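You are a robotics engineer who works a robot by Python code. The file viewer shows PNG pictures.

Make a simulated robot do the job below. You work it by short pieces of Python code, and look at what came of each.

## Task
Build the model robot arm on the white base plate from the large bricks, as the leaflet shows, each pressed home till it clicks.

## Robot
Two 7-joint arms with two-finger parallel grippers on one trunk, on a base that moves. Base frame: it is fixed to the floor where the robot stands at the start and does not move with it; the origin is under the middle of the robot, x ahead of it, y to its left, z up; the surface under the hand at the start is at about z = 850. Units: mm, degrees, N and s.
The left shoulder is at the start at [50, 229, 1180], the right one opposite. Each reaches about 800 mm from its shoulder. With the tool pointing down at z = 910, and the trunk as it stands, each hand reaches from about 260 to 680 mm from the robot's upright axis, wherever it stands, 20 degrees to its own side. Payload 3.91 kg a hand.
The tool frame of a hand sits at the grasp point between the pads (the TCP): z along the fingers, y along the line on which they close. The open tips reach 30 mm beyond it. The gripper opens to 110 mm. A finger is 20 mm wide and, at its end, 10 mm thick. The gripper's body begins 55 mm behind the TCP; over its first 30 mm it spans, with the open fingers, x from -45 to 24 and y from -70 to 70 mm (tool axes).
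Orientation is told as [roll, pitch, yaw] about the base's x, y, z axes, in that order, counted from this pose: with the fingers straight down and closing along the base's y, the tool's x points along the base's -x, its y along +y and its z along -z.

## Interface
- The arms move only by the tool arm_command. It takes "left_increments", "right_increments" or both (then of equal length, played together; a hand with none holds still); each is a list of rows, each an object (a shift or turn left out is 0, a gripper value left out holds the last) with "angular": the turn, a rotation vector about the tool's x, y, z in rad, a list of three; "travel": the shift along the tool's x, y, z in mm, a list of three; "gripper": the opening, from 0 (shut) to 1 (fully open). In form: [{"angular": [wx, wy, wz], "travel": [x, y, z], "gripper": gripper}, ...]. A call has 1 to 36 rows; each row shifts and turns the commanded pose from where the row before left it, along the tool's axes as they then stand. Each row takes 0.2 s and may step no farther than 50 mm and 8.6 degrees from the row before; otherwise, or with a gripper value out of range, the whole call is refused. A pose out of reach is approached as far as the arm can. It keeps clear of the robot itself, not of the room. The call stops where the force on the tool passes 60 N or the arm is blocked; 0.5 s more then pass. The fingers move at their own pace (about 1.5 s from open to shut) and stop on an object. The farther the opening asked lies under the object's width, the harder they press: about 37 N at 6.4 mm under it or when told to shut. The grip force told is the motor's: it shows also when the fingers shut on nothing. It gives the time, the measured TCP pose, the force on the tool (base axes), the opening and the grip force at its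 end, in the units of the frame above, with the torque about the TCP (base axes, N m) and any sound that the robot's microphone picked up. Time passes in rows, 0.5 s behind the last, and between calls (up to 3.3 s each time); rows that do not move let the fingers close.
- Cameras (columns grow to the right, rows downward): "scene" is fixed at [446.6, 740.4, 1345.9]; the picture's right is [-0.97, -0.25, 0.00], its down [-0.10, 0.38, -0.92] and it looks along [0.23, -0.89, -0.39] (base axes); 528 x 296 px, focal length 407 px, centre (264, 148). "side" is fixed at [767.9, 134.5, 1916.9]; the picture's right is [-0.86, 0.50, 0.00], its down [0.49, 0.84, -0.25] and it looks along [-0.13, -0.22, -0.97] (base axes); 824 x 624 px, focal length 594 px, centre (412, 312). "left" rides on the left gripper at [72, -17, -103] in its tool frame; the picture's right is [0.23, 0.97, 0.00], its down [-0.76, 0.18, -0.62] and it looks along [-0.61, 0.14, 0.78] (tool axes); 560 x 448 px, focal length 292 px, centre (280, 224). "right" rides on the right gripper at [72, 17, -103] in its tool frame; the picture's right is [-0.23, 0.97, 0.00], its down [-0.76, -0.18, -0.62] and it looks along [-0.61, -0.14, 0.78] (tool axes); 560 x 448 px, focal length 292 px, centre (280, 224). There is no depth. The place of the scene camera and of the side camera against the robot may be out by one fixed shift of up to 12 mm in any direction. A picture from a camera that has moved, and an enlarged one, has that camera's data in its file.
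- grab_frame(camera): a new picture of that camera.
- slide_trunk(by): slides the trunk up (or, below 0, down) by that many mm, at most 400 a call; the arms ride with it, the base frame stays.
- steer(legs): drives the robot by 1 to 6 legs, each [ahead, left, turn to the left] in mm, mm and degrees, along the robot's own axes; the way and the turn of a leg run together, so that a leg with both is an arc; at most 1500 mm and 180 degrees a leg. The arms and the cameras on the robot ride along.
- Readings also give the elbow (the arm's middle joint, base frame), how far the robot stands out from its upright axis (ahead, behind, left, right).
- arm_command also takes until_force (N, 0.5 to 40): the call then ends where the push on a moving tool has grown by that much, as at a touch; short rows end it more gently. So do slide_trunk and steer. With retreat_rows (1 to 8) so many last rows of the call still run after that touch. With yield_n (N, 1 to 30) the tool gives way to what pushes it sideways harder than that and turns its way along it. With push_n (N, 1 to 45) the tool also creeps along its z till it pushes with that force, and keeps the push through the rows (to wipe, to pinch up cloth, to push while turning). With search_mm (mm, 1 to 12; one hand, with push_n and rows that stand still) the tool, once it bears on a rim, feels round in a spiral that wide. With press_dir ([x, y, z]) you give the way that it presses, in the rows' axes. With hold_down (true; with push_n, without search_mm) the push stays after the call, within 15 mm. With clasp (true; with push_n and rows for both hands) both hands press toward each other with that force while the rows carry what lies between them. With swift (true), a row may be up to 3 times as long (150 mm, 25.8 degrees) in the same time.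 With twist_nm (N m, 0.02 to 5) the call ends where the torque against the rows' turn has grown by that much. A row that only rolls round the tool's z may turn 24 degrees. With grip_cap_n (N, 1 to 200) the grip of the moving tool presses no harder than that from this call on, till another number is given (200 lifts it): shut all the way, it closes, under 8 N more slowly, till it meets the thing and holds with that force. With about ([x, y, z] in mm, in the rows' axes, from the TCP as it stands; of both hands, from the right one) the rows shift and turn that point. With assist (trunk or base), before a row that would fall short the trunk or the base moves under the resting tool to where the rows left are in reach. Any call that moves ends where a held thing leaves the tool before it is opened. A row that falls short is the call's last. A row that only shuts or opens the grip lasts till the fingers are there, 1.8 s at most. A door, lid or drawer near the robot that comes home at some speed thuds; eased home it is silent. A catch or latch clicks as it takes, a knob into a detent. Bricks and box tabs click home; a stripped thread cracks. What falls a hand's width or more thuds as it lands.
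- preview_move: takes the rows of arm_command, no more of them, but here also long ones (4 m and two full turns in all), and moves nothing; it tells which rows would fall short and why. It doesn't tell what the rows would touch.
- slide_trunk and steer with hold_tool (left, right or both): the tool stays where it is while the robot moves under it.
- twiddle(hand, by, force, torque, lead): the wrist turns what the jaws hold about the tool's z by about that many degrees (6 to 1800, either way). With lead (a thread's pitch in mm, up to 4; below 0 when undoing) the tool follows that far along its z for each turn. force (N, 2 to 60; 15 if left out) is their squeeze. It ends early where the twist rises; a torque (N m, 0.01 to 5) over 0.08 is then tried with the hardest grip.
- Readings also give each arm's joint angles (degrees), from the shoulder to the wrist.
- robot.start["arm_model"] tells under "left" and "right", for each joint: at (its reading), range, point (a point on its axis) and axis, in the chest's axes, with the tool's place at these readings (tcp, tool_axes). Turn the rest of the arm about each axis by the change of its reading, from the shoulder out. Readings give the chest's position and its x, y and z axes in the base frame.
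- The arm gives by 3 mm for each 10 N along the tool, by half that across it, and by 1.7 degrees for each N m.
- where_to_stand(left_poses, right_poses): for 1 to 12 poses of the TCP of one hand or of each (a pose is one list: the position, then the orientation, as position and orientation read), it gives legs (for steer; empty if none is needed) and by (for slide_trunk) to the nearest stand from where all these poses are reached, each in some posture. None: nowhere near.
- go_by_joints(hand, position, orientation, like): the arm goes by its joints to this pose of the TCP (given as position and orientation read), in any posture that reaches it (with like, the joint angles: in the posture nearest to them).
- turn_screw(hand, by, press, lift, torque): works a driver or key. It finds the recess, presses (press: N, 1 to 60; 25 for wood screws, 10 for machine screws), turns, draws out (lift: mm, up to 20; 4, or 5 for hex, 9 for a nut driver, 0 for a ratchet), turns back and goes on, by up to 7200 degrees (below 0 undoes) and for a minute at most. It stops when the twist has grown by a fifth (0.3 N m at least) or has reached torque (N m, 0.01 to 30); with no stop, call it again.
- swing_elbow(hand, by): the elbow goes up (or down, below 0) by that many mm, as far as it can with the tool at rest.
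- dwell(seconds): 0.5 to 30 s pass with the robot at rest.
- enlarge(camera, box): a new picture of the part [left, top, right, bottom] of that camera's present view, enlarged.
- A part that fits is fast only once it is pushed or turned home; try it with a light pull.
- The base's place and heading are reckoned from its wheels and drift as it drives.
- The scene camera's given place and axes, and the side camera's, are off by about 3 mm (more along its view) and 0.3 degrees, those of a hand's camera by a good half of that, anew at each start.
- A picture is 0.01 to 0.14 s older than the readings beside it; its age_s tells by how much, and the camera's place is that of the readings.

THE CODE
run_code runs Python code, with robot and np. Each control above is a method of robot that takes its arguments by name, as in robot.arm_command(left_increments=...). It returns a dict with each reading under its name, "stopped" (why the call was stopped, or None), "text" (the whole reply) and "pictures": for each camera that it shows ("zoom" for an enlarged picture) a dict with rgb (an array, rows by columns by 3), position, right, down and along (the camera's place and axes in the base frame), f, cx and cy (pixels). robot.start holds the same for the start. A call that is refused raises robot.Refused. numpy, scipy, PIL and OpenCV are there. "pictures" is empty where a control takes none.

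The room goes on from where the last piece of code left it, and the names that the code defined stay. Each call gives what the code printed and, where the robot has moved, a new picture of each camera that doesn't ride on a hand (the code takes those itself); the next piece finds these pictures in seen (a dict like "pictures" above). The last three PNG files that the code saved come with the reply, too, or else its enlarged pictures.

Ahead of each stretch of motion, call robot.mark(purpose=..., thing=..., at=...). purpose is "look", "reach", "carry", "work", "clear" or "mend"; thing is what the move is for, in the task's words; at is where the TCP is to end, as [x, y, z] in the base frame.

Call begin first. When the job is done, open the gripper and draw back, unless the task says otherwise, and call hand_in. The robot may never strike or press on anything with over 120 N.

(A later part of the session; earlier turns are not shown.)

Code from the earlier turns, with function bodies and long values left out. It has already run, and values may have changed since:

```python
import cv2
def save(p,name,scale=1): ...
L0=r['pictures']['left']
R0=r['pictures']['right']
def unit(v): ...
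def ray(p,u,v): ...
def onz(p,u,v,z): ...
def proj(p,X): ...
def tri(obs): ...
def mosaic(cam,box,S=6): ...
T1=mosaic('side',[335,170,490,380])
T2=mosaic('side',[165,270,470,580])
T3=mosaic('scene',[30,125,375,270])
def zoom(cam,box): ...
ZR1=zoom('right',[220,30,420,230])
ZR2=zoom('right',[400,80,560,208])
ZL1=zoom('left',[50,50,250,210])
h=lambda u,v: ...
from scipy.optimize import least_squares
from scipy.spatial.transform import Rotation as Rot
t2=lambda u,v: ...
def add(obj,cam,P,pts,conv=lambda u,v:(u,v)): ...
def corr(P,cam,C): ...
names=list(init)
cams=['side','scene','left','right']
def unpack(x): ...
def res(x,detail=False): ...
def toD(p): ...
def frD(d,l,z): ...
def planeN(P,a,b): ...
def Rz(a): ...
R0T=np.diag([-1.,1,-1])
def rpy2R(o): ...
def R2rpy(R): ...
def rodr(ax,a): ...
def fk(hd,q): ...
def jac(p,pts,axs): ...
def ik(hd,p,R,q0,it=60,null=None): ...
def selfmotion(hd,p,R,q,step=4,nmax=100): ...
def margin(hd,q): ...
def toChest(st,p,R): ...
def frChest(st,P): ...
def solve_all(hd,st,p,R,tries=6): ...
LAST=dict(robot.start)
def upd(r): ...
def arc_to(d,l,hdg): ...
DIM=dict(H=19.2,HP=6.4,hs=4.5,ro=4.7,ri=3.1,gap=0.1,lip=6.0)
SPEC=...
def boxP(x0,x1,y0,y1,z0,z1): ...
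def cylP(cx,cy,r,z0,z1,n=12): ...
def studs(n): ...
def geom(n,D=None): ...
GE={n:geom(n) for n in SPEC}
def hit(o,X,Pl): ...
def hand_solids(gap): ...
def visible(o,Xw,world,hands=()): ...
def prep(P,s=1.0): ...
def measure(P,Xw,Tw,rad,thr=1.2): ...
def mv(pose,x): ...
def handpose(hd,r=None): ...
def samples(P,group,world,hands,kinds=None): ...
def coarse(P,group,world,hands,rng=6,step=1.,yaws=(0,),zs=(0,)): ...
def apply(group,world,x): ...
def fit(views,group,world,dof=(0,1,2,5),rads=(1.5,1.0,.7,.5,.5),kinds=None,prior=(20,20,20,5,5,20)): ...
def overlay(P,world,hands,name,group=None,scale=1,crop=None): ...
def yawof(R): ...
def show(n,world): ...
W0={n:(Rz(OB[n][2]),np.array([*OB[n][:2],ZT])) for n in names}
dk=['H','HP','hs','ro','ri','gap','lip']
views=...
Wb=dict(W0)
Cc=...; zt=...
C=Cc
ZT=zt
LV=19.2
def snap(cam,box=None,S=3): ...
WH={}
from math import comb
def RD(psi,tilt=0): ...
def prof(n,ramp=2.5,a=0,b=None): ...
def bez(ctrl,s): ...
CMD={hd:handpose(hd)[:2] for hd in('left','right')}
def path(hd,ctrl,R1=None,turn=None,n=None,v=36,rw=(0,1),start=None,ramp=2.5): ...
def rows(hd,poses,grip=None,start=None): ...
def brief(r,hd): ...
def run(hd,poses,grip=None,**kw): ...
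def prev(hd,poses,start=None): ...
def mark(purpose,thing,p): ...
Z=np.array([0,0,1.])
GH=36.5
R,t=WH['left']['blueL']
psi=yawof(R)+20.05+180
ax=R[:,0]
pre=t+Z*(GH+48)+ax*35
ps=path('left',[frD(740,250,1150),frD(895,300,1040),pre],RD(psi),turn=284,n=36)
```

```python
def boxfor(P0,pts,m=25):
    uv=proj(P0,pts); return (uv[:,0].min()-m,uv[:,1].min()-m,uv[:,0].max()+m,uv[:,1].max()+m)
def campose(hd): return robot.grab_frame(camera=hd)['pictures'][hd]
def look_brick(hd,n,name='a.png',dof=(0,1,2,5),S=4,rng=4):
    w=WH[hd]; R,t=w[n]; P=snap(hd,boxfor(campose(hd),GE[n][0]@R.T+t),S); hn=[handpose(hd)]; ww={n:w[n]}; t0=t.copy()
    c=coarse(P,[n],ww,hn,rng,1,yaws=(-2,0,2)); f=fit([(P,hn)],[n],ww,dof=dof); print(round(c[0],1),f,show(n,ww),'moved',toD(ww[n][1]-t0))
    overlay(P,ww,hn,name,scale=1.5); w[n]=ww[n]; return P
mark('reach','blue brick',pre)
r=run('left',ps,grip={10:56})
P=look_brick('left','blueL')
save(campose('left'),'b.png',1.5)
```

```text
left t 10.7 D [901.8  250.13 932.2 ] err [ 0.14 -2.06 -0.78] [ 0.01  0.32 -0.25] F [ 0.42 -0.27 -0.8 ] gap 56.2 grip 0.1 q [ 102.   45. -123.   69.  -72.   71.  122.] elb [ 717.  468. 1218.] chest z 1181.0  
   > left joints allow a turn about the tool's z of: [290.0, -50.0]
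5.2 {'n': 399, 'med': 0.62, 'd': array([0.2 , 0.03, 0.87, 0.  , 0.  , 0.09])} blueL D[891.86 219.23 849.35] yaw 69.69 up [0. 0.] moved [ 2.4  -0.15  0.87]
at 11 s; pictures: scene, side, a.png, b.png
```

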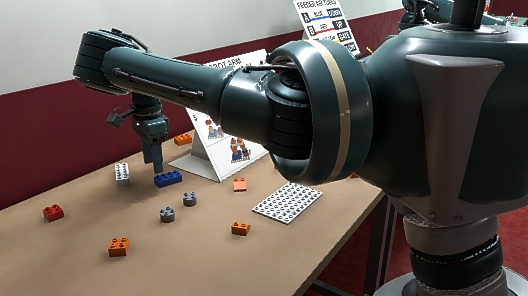

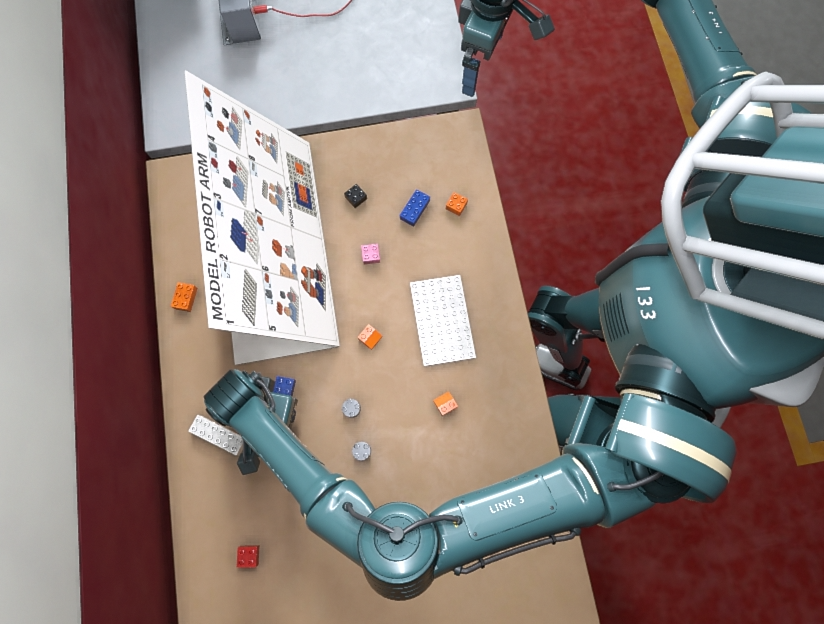

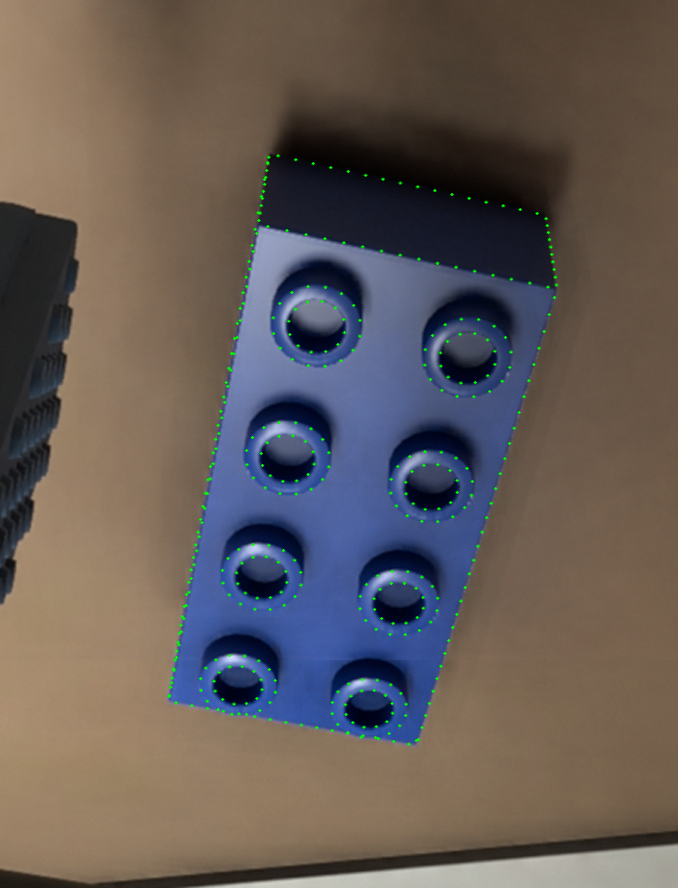

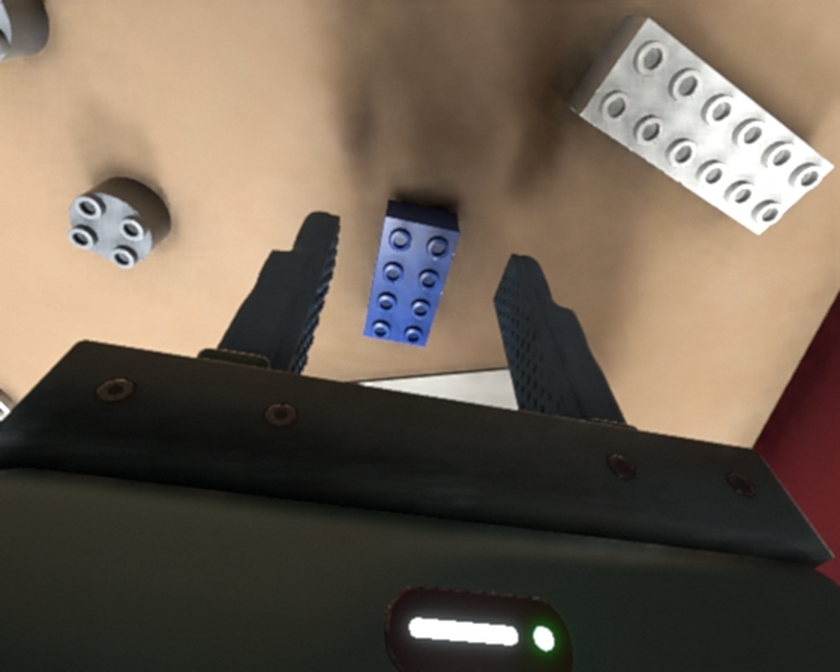

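```python
r=robot.grab_frame(camera='left'); print(r.keys(), r['text'])
CAMT={}
for hd,P0 in(('left',L0),('right',R0)):
    R,p,_=handpose(hd,robot.start); A=np.stack([P0['right'],P0['down'],P0['along']],1); CAMT[hd]=(R.T@A,R.T@(P0['position']-p)); print(CAMT[hd])
def tool_from_cam(hd,P):
    A=np.stack([P['right'],P['down'],P['along']],1); R=Rot.from_matrix(A@CAMT[hd][0].T).as_matrix(); return R,np.array(P['position'])-R@CAMT[hd][1]
R,p=tool_from_cam('left',r['pictures']['left']); print(toD(p),R2rpy(R),LAST['left_orientation'])
save(zoom('scene',[90,60,250,200]),'a.png',2); save(zoom('side',[160,300,360,500]),'b.png',1)
```

```text
dict_keys(['stopped', 'text', 'taken', 'pictures']) taken
(array([[ 0.23, -0.76, -0.61],
       [ 0.97,  0.18,  0.14],
       [-0.  , -0.62,  0.78]]), array([  71.55,  -16.47, -103.53]))
(array([[-0.23, -0.76, -0.61],
       [ 0.97, -0.18, -0.14],
       [-0.  , -0.62,  0.78]]), array([  71.5 ,   17.62, -102.63]))
[901.66 252.03 933.67] [  -0.18   -0.19 -130.65] [-0.3, -0.1, -130.7]
at 11 s; pictures: a.png, b.png
```

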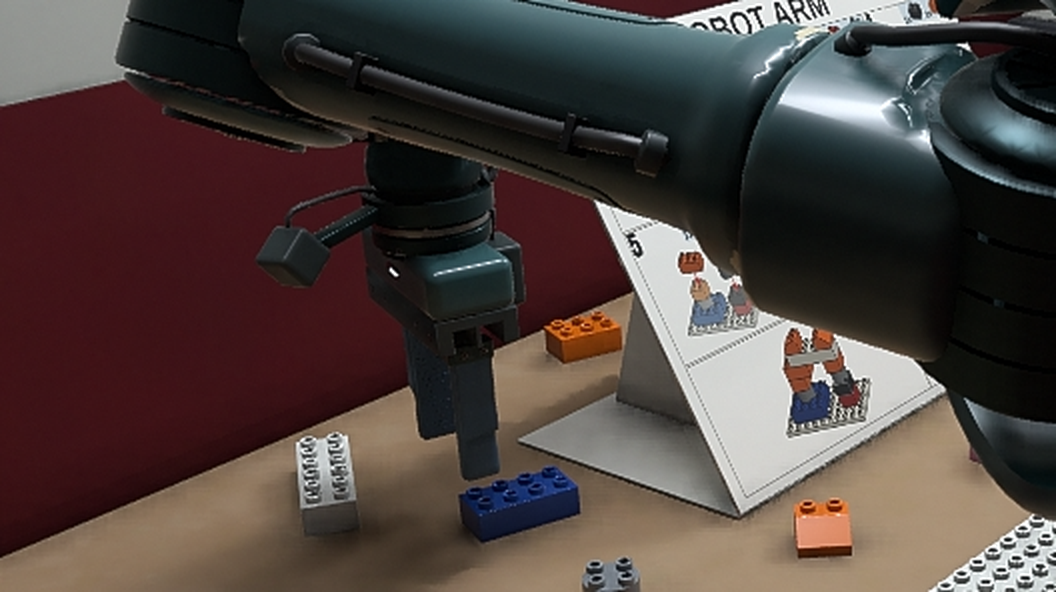

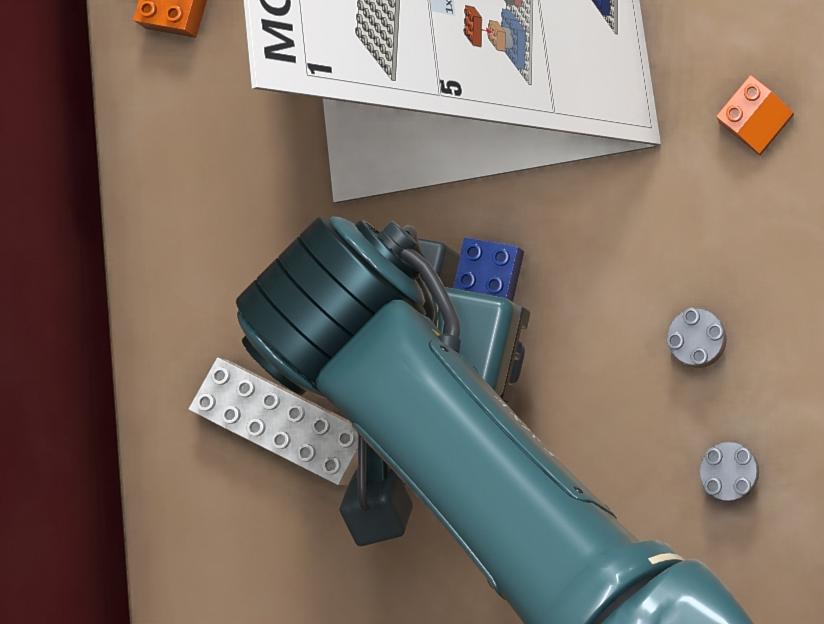

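```python
ZH={'left':849.3,'right':848.0}
def grasp(hd,n,psi,off=(0,0),gh=GH,via=None,tilt=0):
    R,t=WH[hd][n]; g=np.array([t[0],t[1],t[2]+gh])+R[:,0]*off[0]+R[:,1]*off[1]
    p0=CMD[hd][1]; ctrl=[via if via is not None else g+Z*.6*(p0[2]-g[2]),g]
    ps=path(hd,ctrl,RD(psi,tilt),v=16,rw=(0,.7)); k=len(ps); ps+= [ps[-1]]*3
    return run(hd,ps,grip={k+1:0})
INH={}
def look_held(hd,n,name='a.png',dof=(0,1,2,3,4,5),P=None,S=4):
    P0=campose(hd); Rt,pt=tool_from_cam(hd,P0); Rl,tl=INH[hd]; ww={n:(Rt@Rl,pt+Rt@tl)}
    if P is None: P=snap(hd,boxfor(P0,GE[n][0]@ww[n][0].T+ww[n][1]),S)
    hn=[(Rt,pt,LAST[hd+'_finger_gap']+1.5)]
    coarse(P,[n],ww,hn,3,.5,yaws=(-2,0,2)); f=fit([(P,hn)],[n],ww,dof=dof,prior=(3,3,1,1,1,5))
    INH[hd]=(Rt.T@ww[n][0],Rt.T@(ww[n][1]-pt)); print('held',f,'in tool',INH[hd][1],show(n,ww))
    if name: overlay(P,ww,hn,name,scale=1.5)
    return ww[n]
def take(hd,n):
    Rt,pt=tool_from_cam(hd,campose(hd)); R,t=WH[hd][n]; INH[hd]=(Rt.T@R,Rt.T@(t-pt)); print('expected in tool',INH[hd][1])
R,t=WH['left']['blueL']; mark('reach','blue brick',t+Z*GH)
r=grasp('left','blueL',yawof(R)+20.05+180)
take('left','blueL'); look_held('left','blueL')
```

```text
left t 13.2 D [893.71 218.33 886.5 ] err [ 1.85 -0.9   0.65] [-0.02  0.22 -0.34] F [0.09 0.35 0.1 ] gap 30.5 grip 37.0 q [  98.   39. -126.   66.  -70.   65.  124.] elb [ 719.  433. 1198.] chest z 1177.5  
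   > left joints allow a turn about the tool's z of: [290.0, -50.0]
expected in tool [-0.02 -0.78 36.65]
held {'n': 371, 'med': 0.52, 'd': array([ 0.23,  0.44,  0.19,  0.24, -0.08, -0.25])} in tool [-0.02  0.84 36.46] blueL D[893.38 218.66 849.54] yaw 69.44 up [ 0.01 -0.26]
at 13 s; pictures: scene, side, a.png
```

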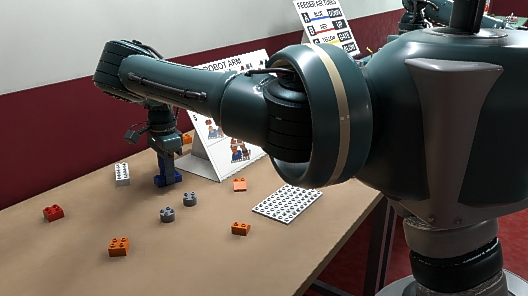

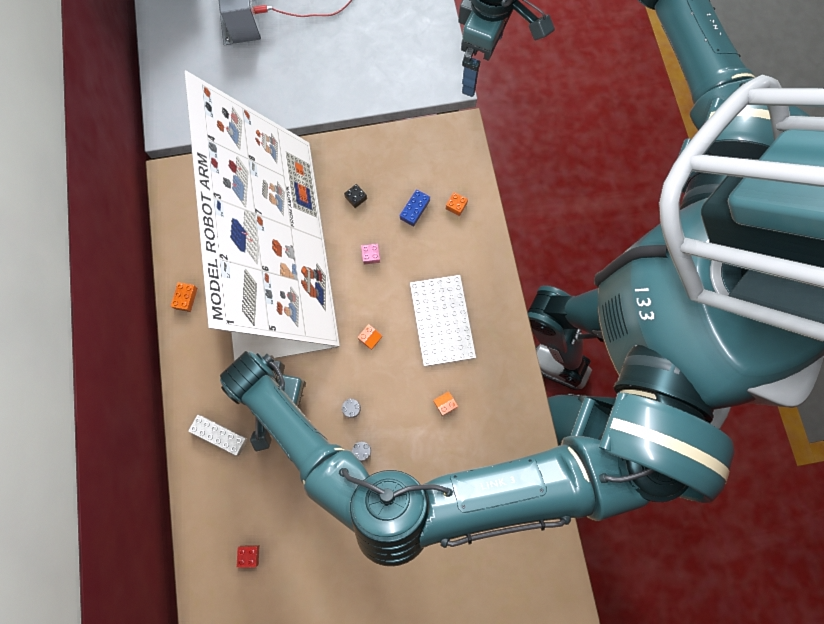

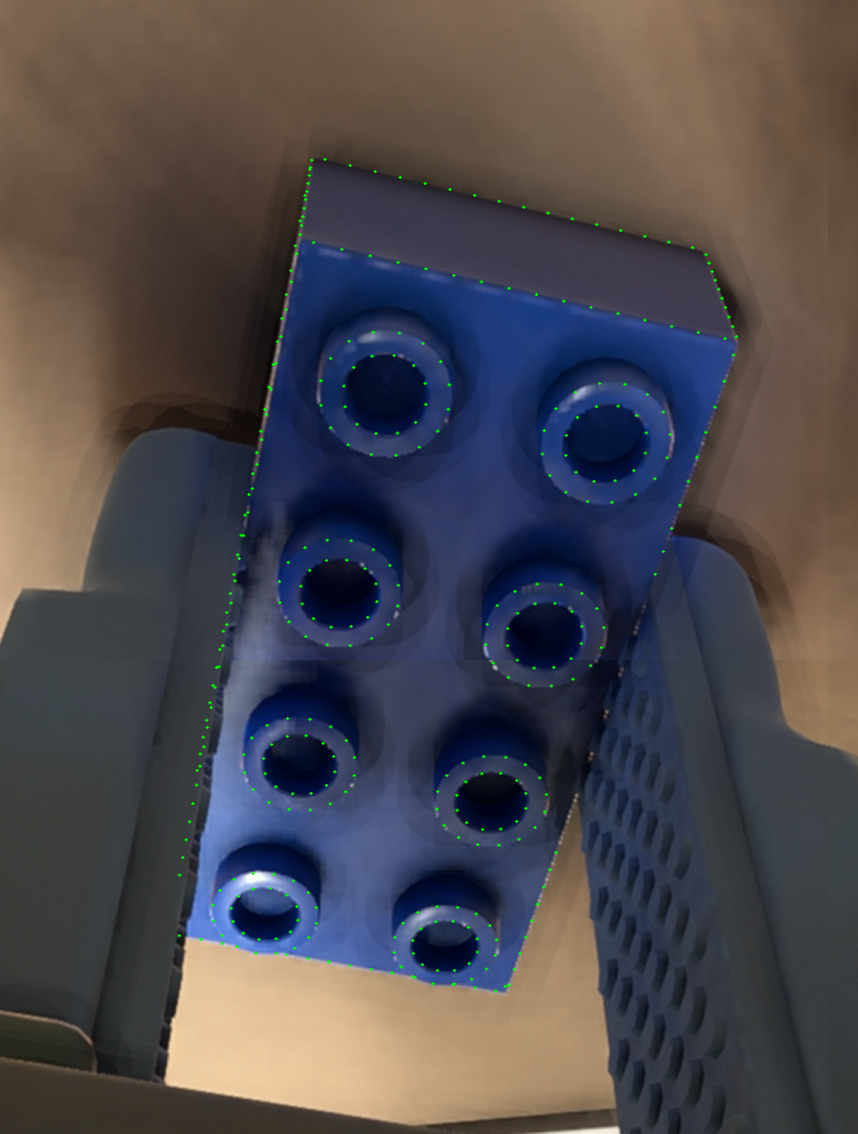

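```python
# target poses in the plate's frame: x toward the left end, y toward the robot
TG={'blueL':(32,-16,0),'blueR':(32,16,0),'red':(-48,0,0),'rnd1':(32,0,1),'black':(-48,0,1),'orR':(32,0,2),'rnd2':(-48,0,2),'or23':(24,0,3),'orL':(-48,0,3),'white':(-16,0,4),'slope1':(16,0,5),'slope2':(-48,0,5)}
BUILT=[]
def tpose(plate,n,k=None):
    R,t=plate; x,y,lv=TG[n]; k=(2 if n=='slope2' else 0) if k is None else k
    return R@Rz(90*k),t+R@np.array([x,y,DIM['HP']+LV*lv+.2])
def tool_for(hd,n,psi,up=0):
    best=None
    for k in([0,1,2,3] if SPEC[n][1]==2 and SPEC[n][0]!='slope' else [0,2] if SPEC[n][0]!='slope' else [None]):
        R,t=tpose(WH[hd]['plate'],n,k); Rt=R@INH[hd][0].T; p=t+Z*up-Rt@INH[hd][1]
        e=Rot.from_matrix(Rt@RD(psi).T).magnitude()
        if best is None or e<best[0]: best=(e,Rt,p)
    return best[1],best[2]
def clear_report(hd,ps,skip=()):
    # lowest finger/brick height over things within 60 mm, and axis distance to the leaflet's edge
    worst=(99,None)
    for i,(R,p) in enumerate(ps):
        for n,(Rn,tn) in WH[hd].items():
            if n in skip or n=='plate': continue
            if n in BUILT: tn=tpose(WH[hd]['plate'],n)[1]
            if np.linalg.norm((p-tn)[:2])<45+8*SPEC[n][1]:
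                c=p[2]-GH-(tn[2]+23.5)
                if c<worst[0]: worst=(round(c),n,i)
    print('rows',len(ps),'lowest clearance',worst,'max step',round(max(np.linalg.norm(x['travel']) for x in rows(hd,ps))),round(57.3*max(np.linalg.norm(x['angular']) for x in rows(hd,ps)),1))
def look_place(hd,n,name='a.png',S=3,rng=4,dof=(0,1,2,5)):
    P=snap(hd,(130,20,430,275),S); Rt,pt=tool_from_cam(hd,P); held=look_held(hd,n,None,P=P)
    pl=WH[hd]['plate']; ww={'plate':pl,**{b:tpose(pl,b) for b in BUILT}}; grp=list(ww); ww[n]=held
    hn=[(Rt,pt,LAST[hd+'_finger_gap']+1.5)]
    c=coarse(P,grp,ww,hn,rng,1,yaws=(-1,0,1)); f=fit([(P,hn)],grp,ww,dof=dof); print('work',round(c[0],1),f,show('plate',ww),'moved',toD(ww['plate'][1]-pl[1]))
    WH[hd]['plate']=ww['plate']; R,t=tpose(ww['plate'],n)
    print('held minus target (plate axes)',R.T@(held[1]-t) if n!='slope2' else -R.T@(held[1]-t)*[1,1,-1],'yaw',round((yawof(held[0])-yawof(R)+45)%90-45,2),'| settled minus aim',toD(pt-CMD[hd][1]),toD(np.degrees(Rot.from_matrix(Rt@CMD[hd][0].T).as_rotvec())))
    overlay(P,ww,hn,name,scale=1.5); return P,ww,(Rt,pt)
HOV=13
Rt,p=tool_for('left','blueL',89,HOV)
p0=CMD['left'][1]
ps=path('left',[p0+frD(0,30,90),frD(800,330,990),p+frD(30,30,110),p],Rt,turn=-161,rw=(.13,.97))
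clear_report('left',ps,['blueL']); prev('left',ps)
for R_,p_ in ps[::2]: print(toD(p_),round(yawof(R_@R0T)+20))
```

```text
rows 25 lowest clearance (61, 'rnd1', 7) max step 17 8.1
preview 25 every row is in reach
[891.75 221.02 890.93] -110
[885.92 233.96 918.89] -110
[868.21 249.27 944.37] -120
[840.72 259.7  962.68] -136
[808.15 262.61 974.31] -153
[774.19 258.69 980.6 ] 191
[740.69 249.54 982.56] 175
[708.46 236.56 980.58] 159
[678.01 220.85 974.5 ] 143
[649.94 203.46 963.58] 127
[625.43 185.81 946.42] 110
[606.9  170.48 921.46] 94
[600.37 164.35 904.22] 89
at 13 s; pictures: scene, side
```

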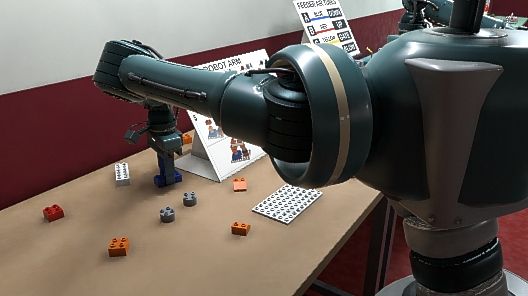

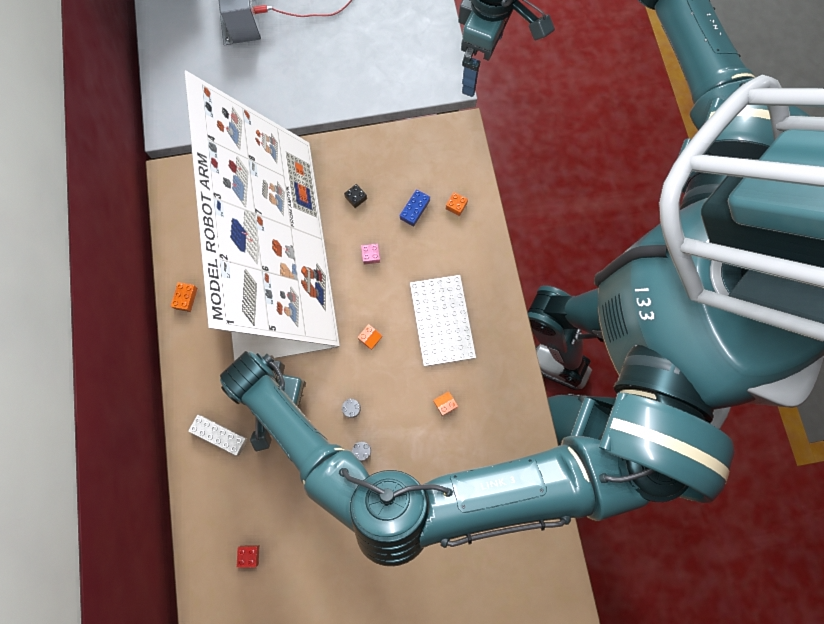

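```python
mark('carry','blue brick',p)
r=run('left',ps)
V=look_place('left','blueL')
```

```text
left t 18.7 D [601.31 163.14 905.3 ] err [ 0.94 -1.21  1.08] [-0.35 -0.03 -0.01] F [ 0.25  0.2  -0.4 ] gap 30.5 grip 37.3 q [ 100.   35. -119.  121.  -95.   66.   28.] elb [ 721.  412. 1219.] chest z 1181.8  
   > left joints allow a turn about the tool's z of: [200.0, -140.0]
held {'n': 385, 'med': 0.6, 'd': array([-0.18,  0.36, -0.41,  0.37,  0.47,  0.06])} in tool [-0.28  1.14 36.87] blueL D[601.01 163.19 866.99] yaw -91.29 up [0.46 0.08]
work 4.1 {'n': 663, 'med': 0.44, 'd': array([-0.23, -0.33, -0.23,  0.  ,  0.  , -0.05])} plate D[584.42 131.1  848.26] yaw 88.73 up [0. 0.] moved [ 1.53 -1.92 -0.23]
held minus target (plate axes) [ 0.45  0.13 12.46] yaw -0.03 | settled minus aim [ 1.65 -1.59 -0.36] [-0.27 -0.11 -0.14]
at 19 s; pictures: scene, side, a.png
```

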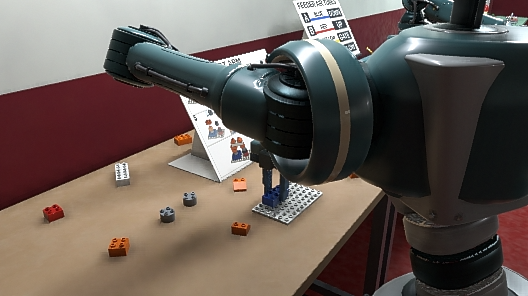

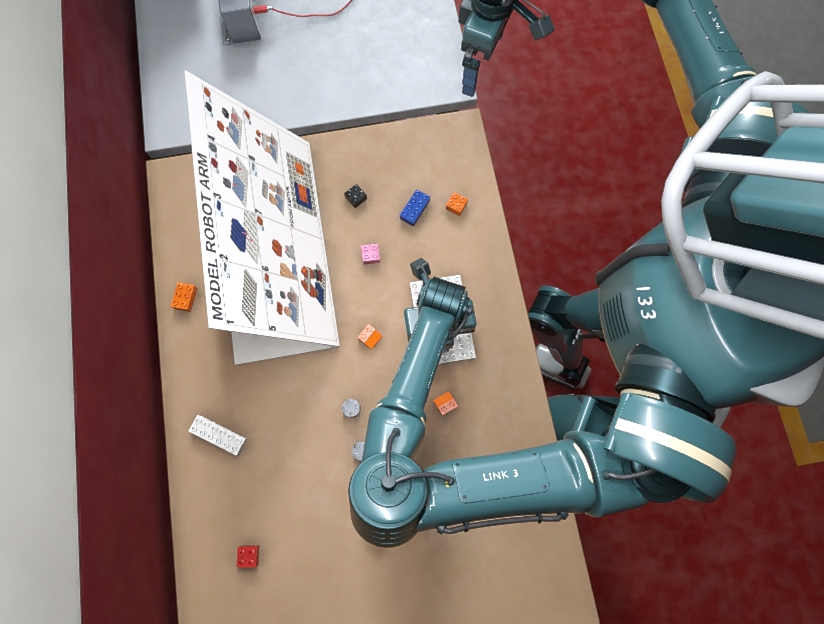

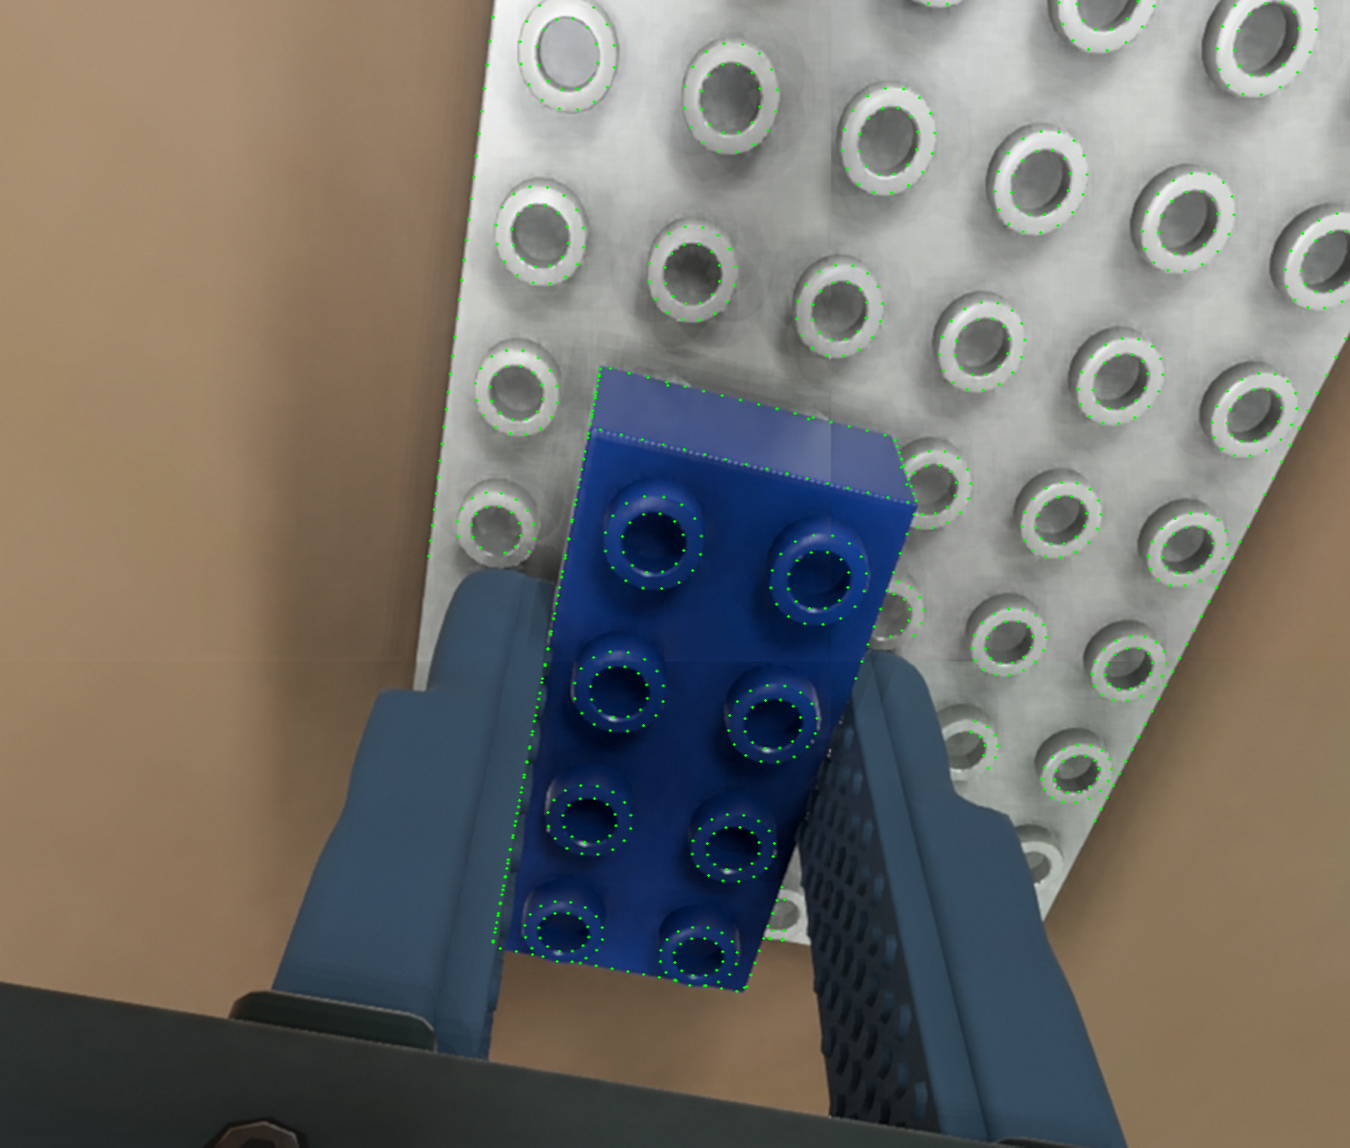

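```python
def settle_move(hd,n,V,up=5.5,nrow=3,extra=np.zeros(3),**kw):
    P,ww,(Rt,pt)=V; R,t=tpose(ww['plate'],n); Rh,th=ww[n]
    dy=-((yawof(Rh)-yawof(R)+45)%90-45); d=t+Z*up+extra-th
    R0,p0=CMD[hd]; p1=p0+d+(Rz(dy)@(pt-th)-(pt-th))
    ps=path(hd,[p0+d*[1,1,.4],p1],Rz(dy)@R0,n=nrow,ramp=1.2)
    return run(hd,ps,**kw)
mark('carry','blue brick',CMD['left'][1]-Z*7)
r=settle_move('left','blueL',V)
V=look_place('left','blueL',rng=2)
```

```text
left t 19.6 D [600.05 163.11 898.3 ] err [-0.45 -0.79  1.04] [-0.25 -0.04  0.06] F [-0.84 -0.62  0.2 ] gap 30.5 grip 37.0 q [  99.   35. -119.  121.  -96.   66.   29.] elb [ 719.  408. 1214.] chest z 1181.7  
   > left joints allow a turn about the tool's z of: [200.0, -140.0]
held {'n': 383, 'med': 0.64, 'd': array([ 0.01,  0.04, -0.04,  0.02,  0.01, -0.02])} in tool [-0.32  1.15 36.9 ] blueL D[600.37 162.52 861.16] yaw -91.21 up [0.52 0.06]
work 4.7 {'n': 648, 'med': 0.47, 'd': array([ 0.18, -0.37,  1.43,  0.  ,  0.  , -0.01])} plate D[584.72 130.82 849.68] yaw 88.72 up [0. 0.] moved [ 0.3  -0.28  1.43]
held minus target (plate axes) [0.05 1.05 5.2 ] yaw 0.07 | settled minus aim [ 0.93 -1.84  0.81] [-0.27 -0.07 -0.06]
at 20 s; pictures: scene, side, a.png
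```

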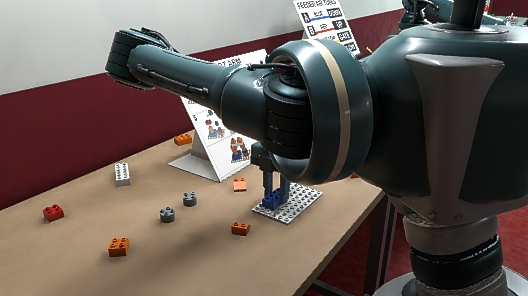

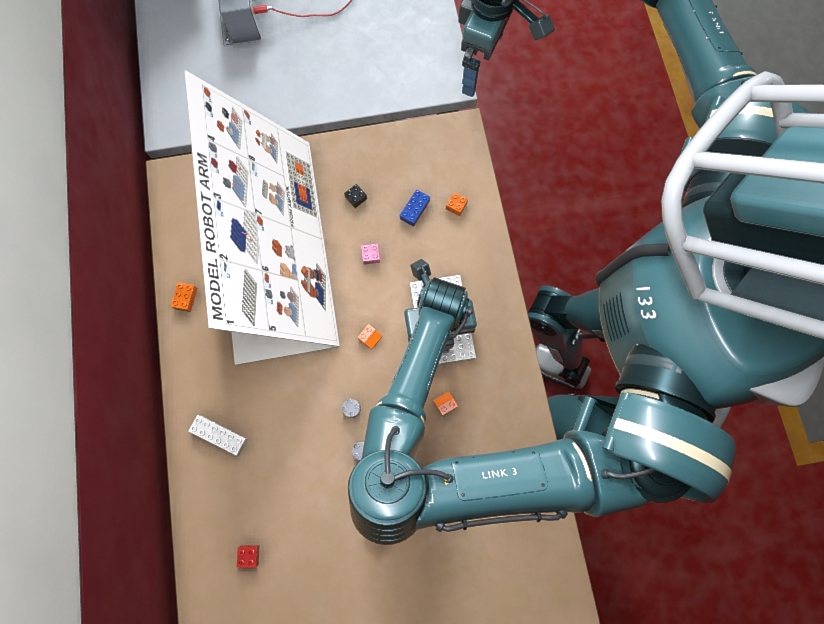

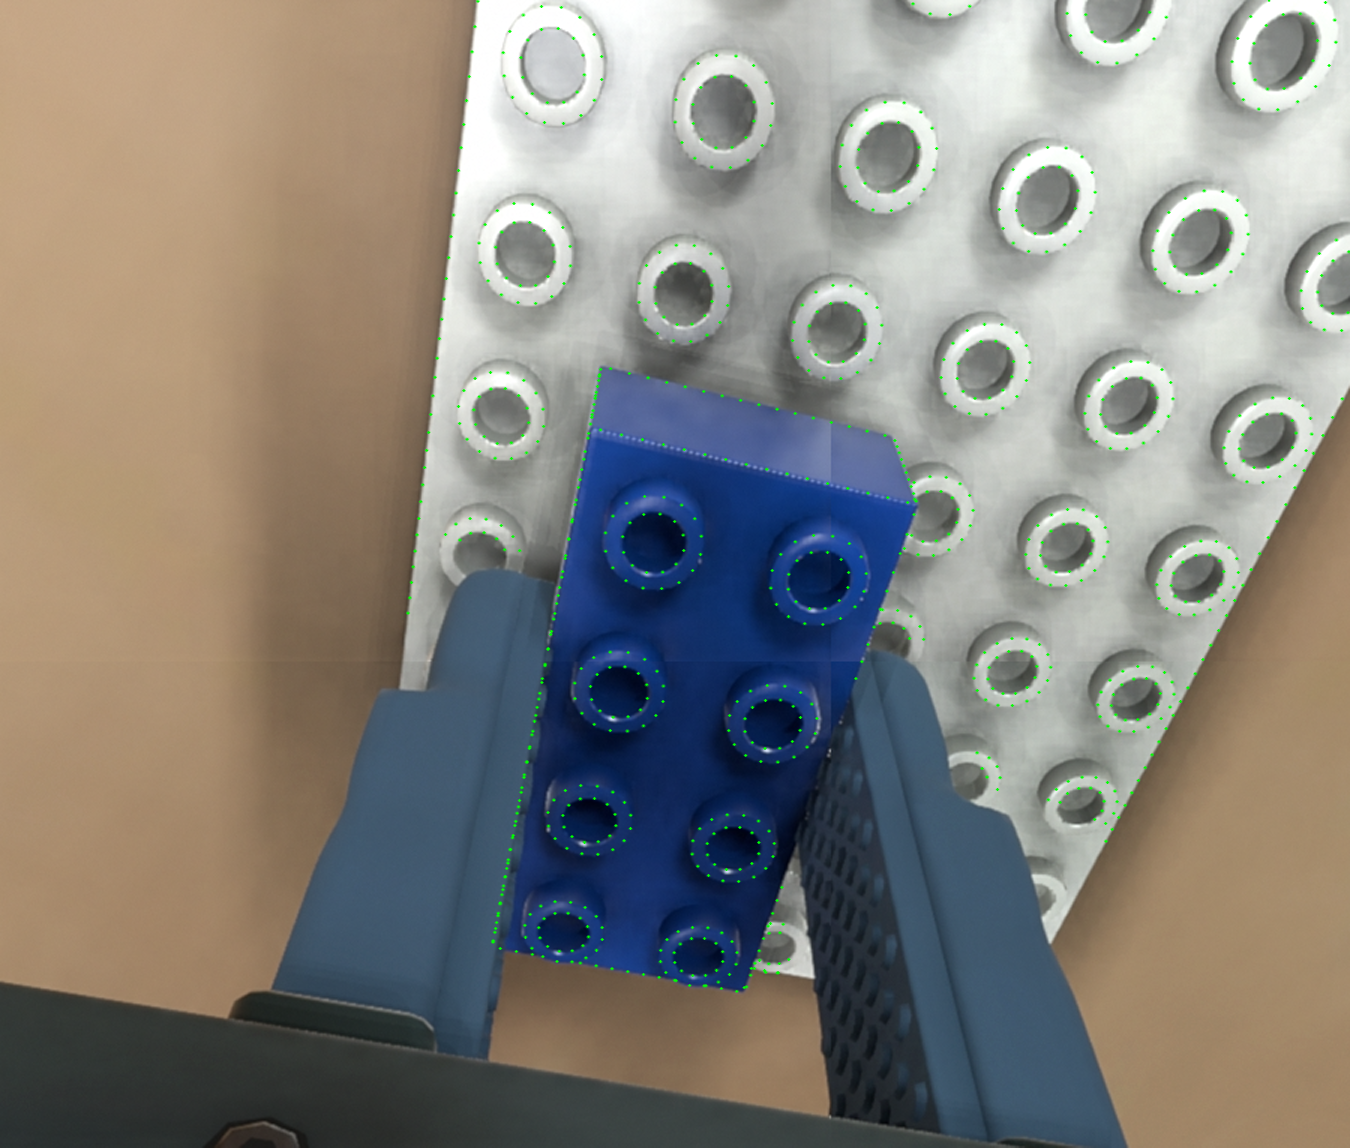

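```python
def press(hd,n,V,force=30,still=6,gain=1.0,**kw):
    P,ww,(Rt,pt)=V; R,t=tpose(ww['plate'],n); Rh,th=ww[n]; d=(t-th)*[1,1,0]*gain
    R0,p0=CMD[hd]; ps=[(R0,p0+d)]*(1+still)
    return run(hd,ps,push_n=force,**kw)
mark('work','blue brick',CMD['left'][1]-Z*5)
r=press('left','blueL',V); print(r['left_moment'])
V=look_place('left','blueL',rng=2)
```

```text
left t 21.2 D [600.9 163.1 893.5] err [-0.64 -0.73 -3.76] [-0.25 -0.04 -0.04] F [-0.58  4.79 30.3 ] gap 30.5 grip 36.4 q [  98.   35. -119.  120.  -97.   66.   28.] elb [ 720.  407. 1208.] chest z 1180.8  
   > left joints allow a turn about the tool's z of: [200.0, -140.0]
   > heard: click
[0.08, 0.04, 0.04]
held {'n': 383, 'med': 0.65, 'd': array([-0.02, -0.04,  0.07, -0.13,  0.07, -0.  ])} in tool [-0.28  1.16 36.84] blueL D[600.07 161.9  855.27] yaw -91.29 up [0.56 0.1 ]
work 4.1 {'n': 639, 'med': 0.53, 'd': array([-0.33,  0.71, -0.49,  0.  ,  0.  , -0.09])} plate D[583.56 130.09 849.19] yaw 88.63 up [0. 0.] moved [-1.15 -0.73 -0.49]
held minus target (plate axes) [ 0.19  0.25 -0.2 ] yaw 0.07 | settled minus aim [-0.39 -2.42 -5.15] [-0.16 -0.04 -0.14]
at 21 s; pictures: scene, side, a.png
```

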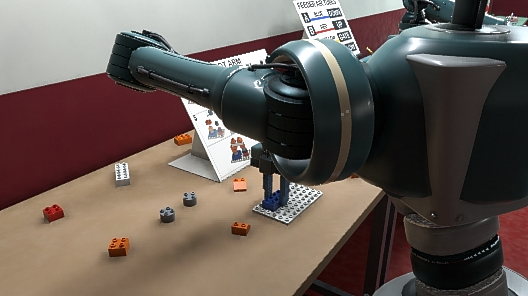

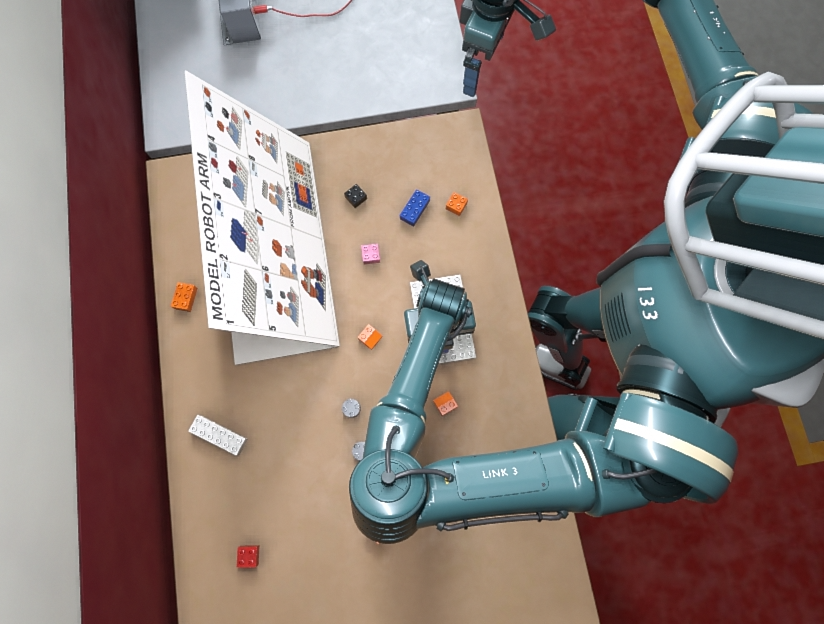

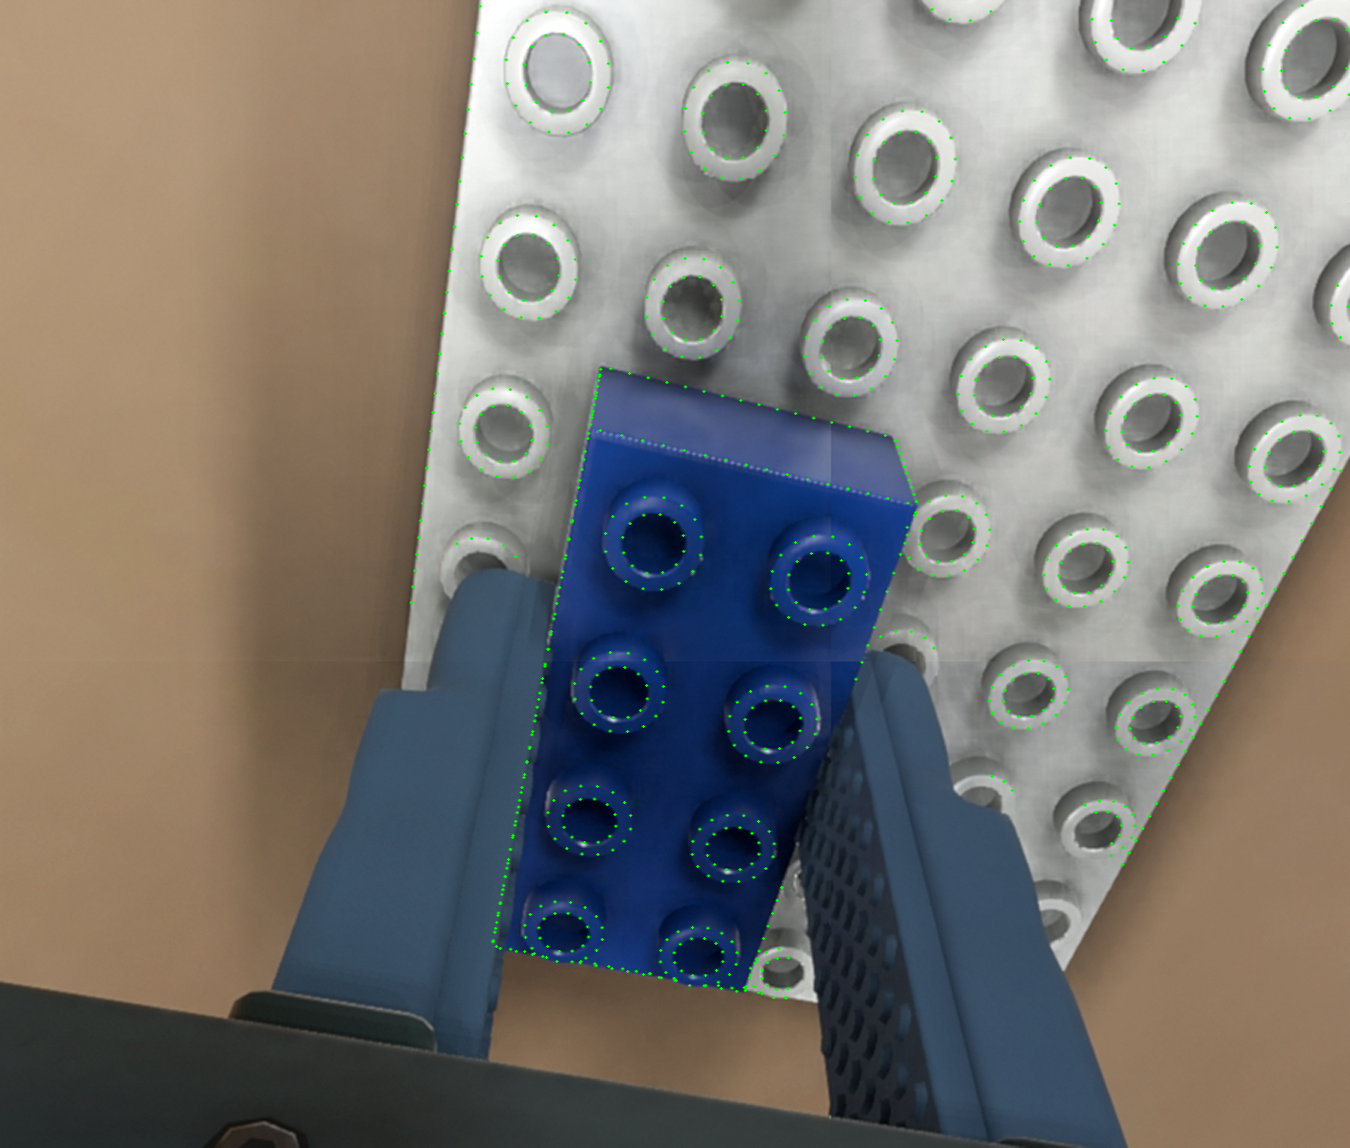

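```python
def rebase(hd): CMD[hd]=tool_from_cam(hd,campose(hd)); 
rebase('left'); R0_,p0=CMD['left']
Ts0=zoom('scene',[240,170,328,230])
mark('work','blue brick',p0+Z*1.5)
r=run('left',[(R0_,p0+Z*1.5)]*3,until_force=4)
V=look_place('left','blueL',rng=2)
Ts1=zoom('scene',[240,170,328,230]); save(np.hstack([Ts0['rgb'],Ts1['rgb']]),'b.png',1.5)
```

```text
left t 22.1 D [601.45 162.77 893.5 ] err [ 0.3   1.36 -0.11] [-0.09  0.    0.1 ] F [-0.2   0.25 -0.7 ] gap 30.5 grip 37.1 q [  98.   35. -119.  120.  -97.   66.   28.] elb [ 720.  407. 1208.] chest z 1182.4 STOP stopped in row 2 (left hand): the force on the tool changed by as much as was asked; the commanded pose now lies on the row's line, as far along as the tool got
   > left joints allow a turn about the tool's z of: [200.0, -140.0]
   > stopped in row 2 (left hand): the force on the tool changed by as much as was asked; the commanded pose now lies on the row's line, as far along as the tool got
held {'n': 382, 'med': 0.66, 'd': array([ 0.02,  0.06, -0.08,  0.05, -0.03, -0.01])} in tool [-0.35  1.16 36.91] blueL D[600.61 161.69 855.28] yaw -91.34 up [0.52 0.05]
work 3.9 {'n': 638, 'med': 0.51, 'd': array([ 0.39,  0.57,  0.05,  0.  ,  0.  , -0.04])} plate D[584.07 129.82 849.24] yaw 88.59 up [0. 0.] moved [ 0.51 -0.27  0.05]
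held minus target (plate axes) [ 0.26  0.25 -0.24] yaw 0.07 | settled minus aim [ 0.52 -0.28 -1.42] [-0.01 -0.03 -0.04]
at 22 s; pictures: scene, side, a.png, b.png
```

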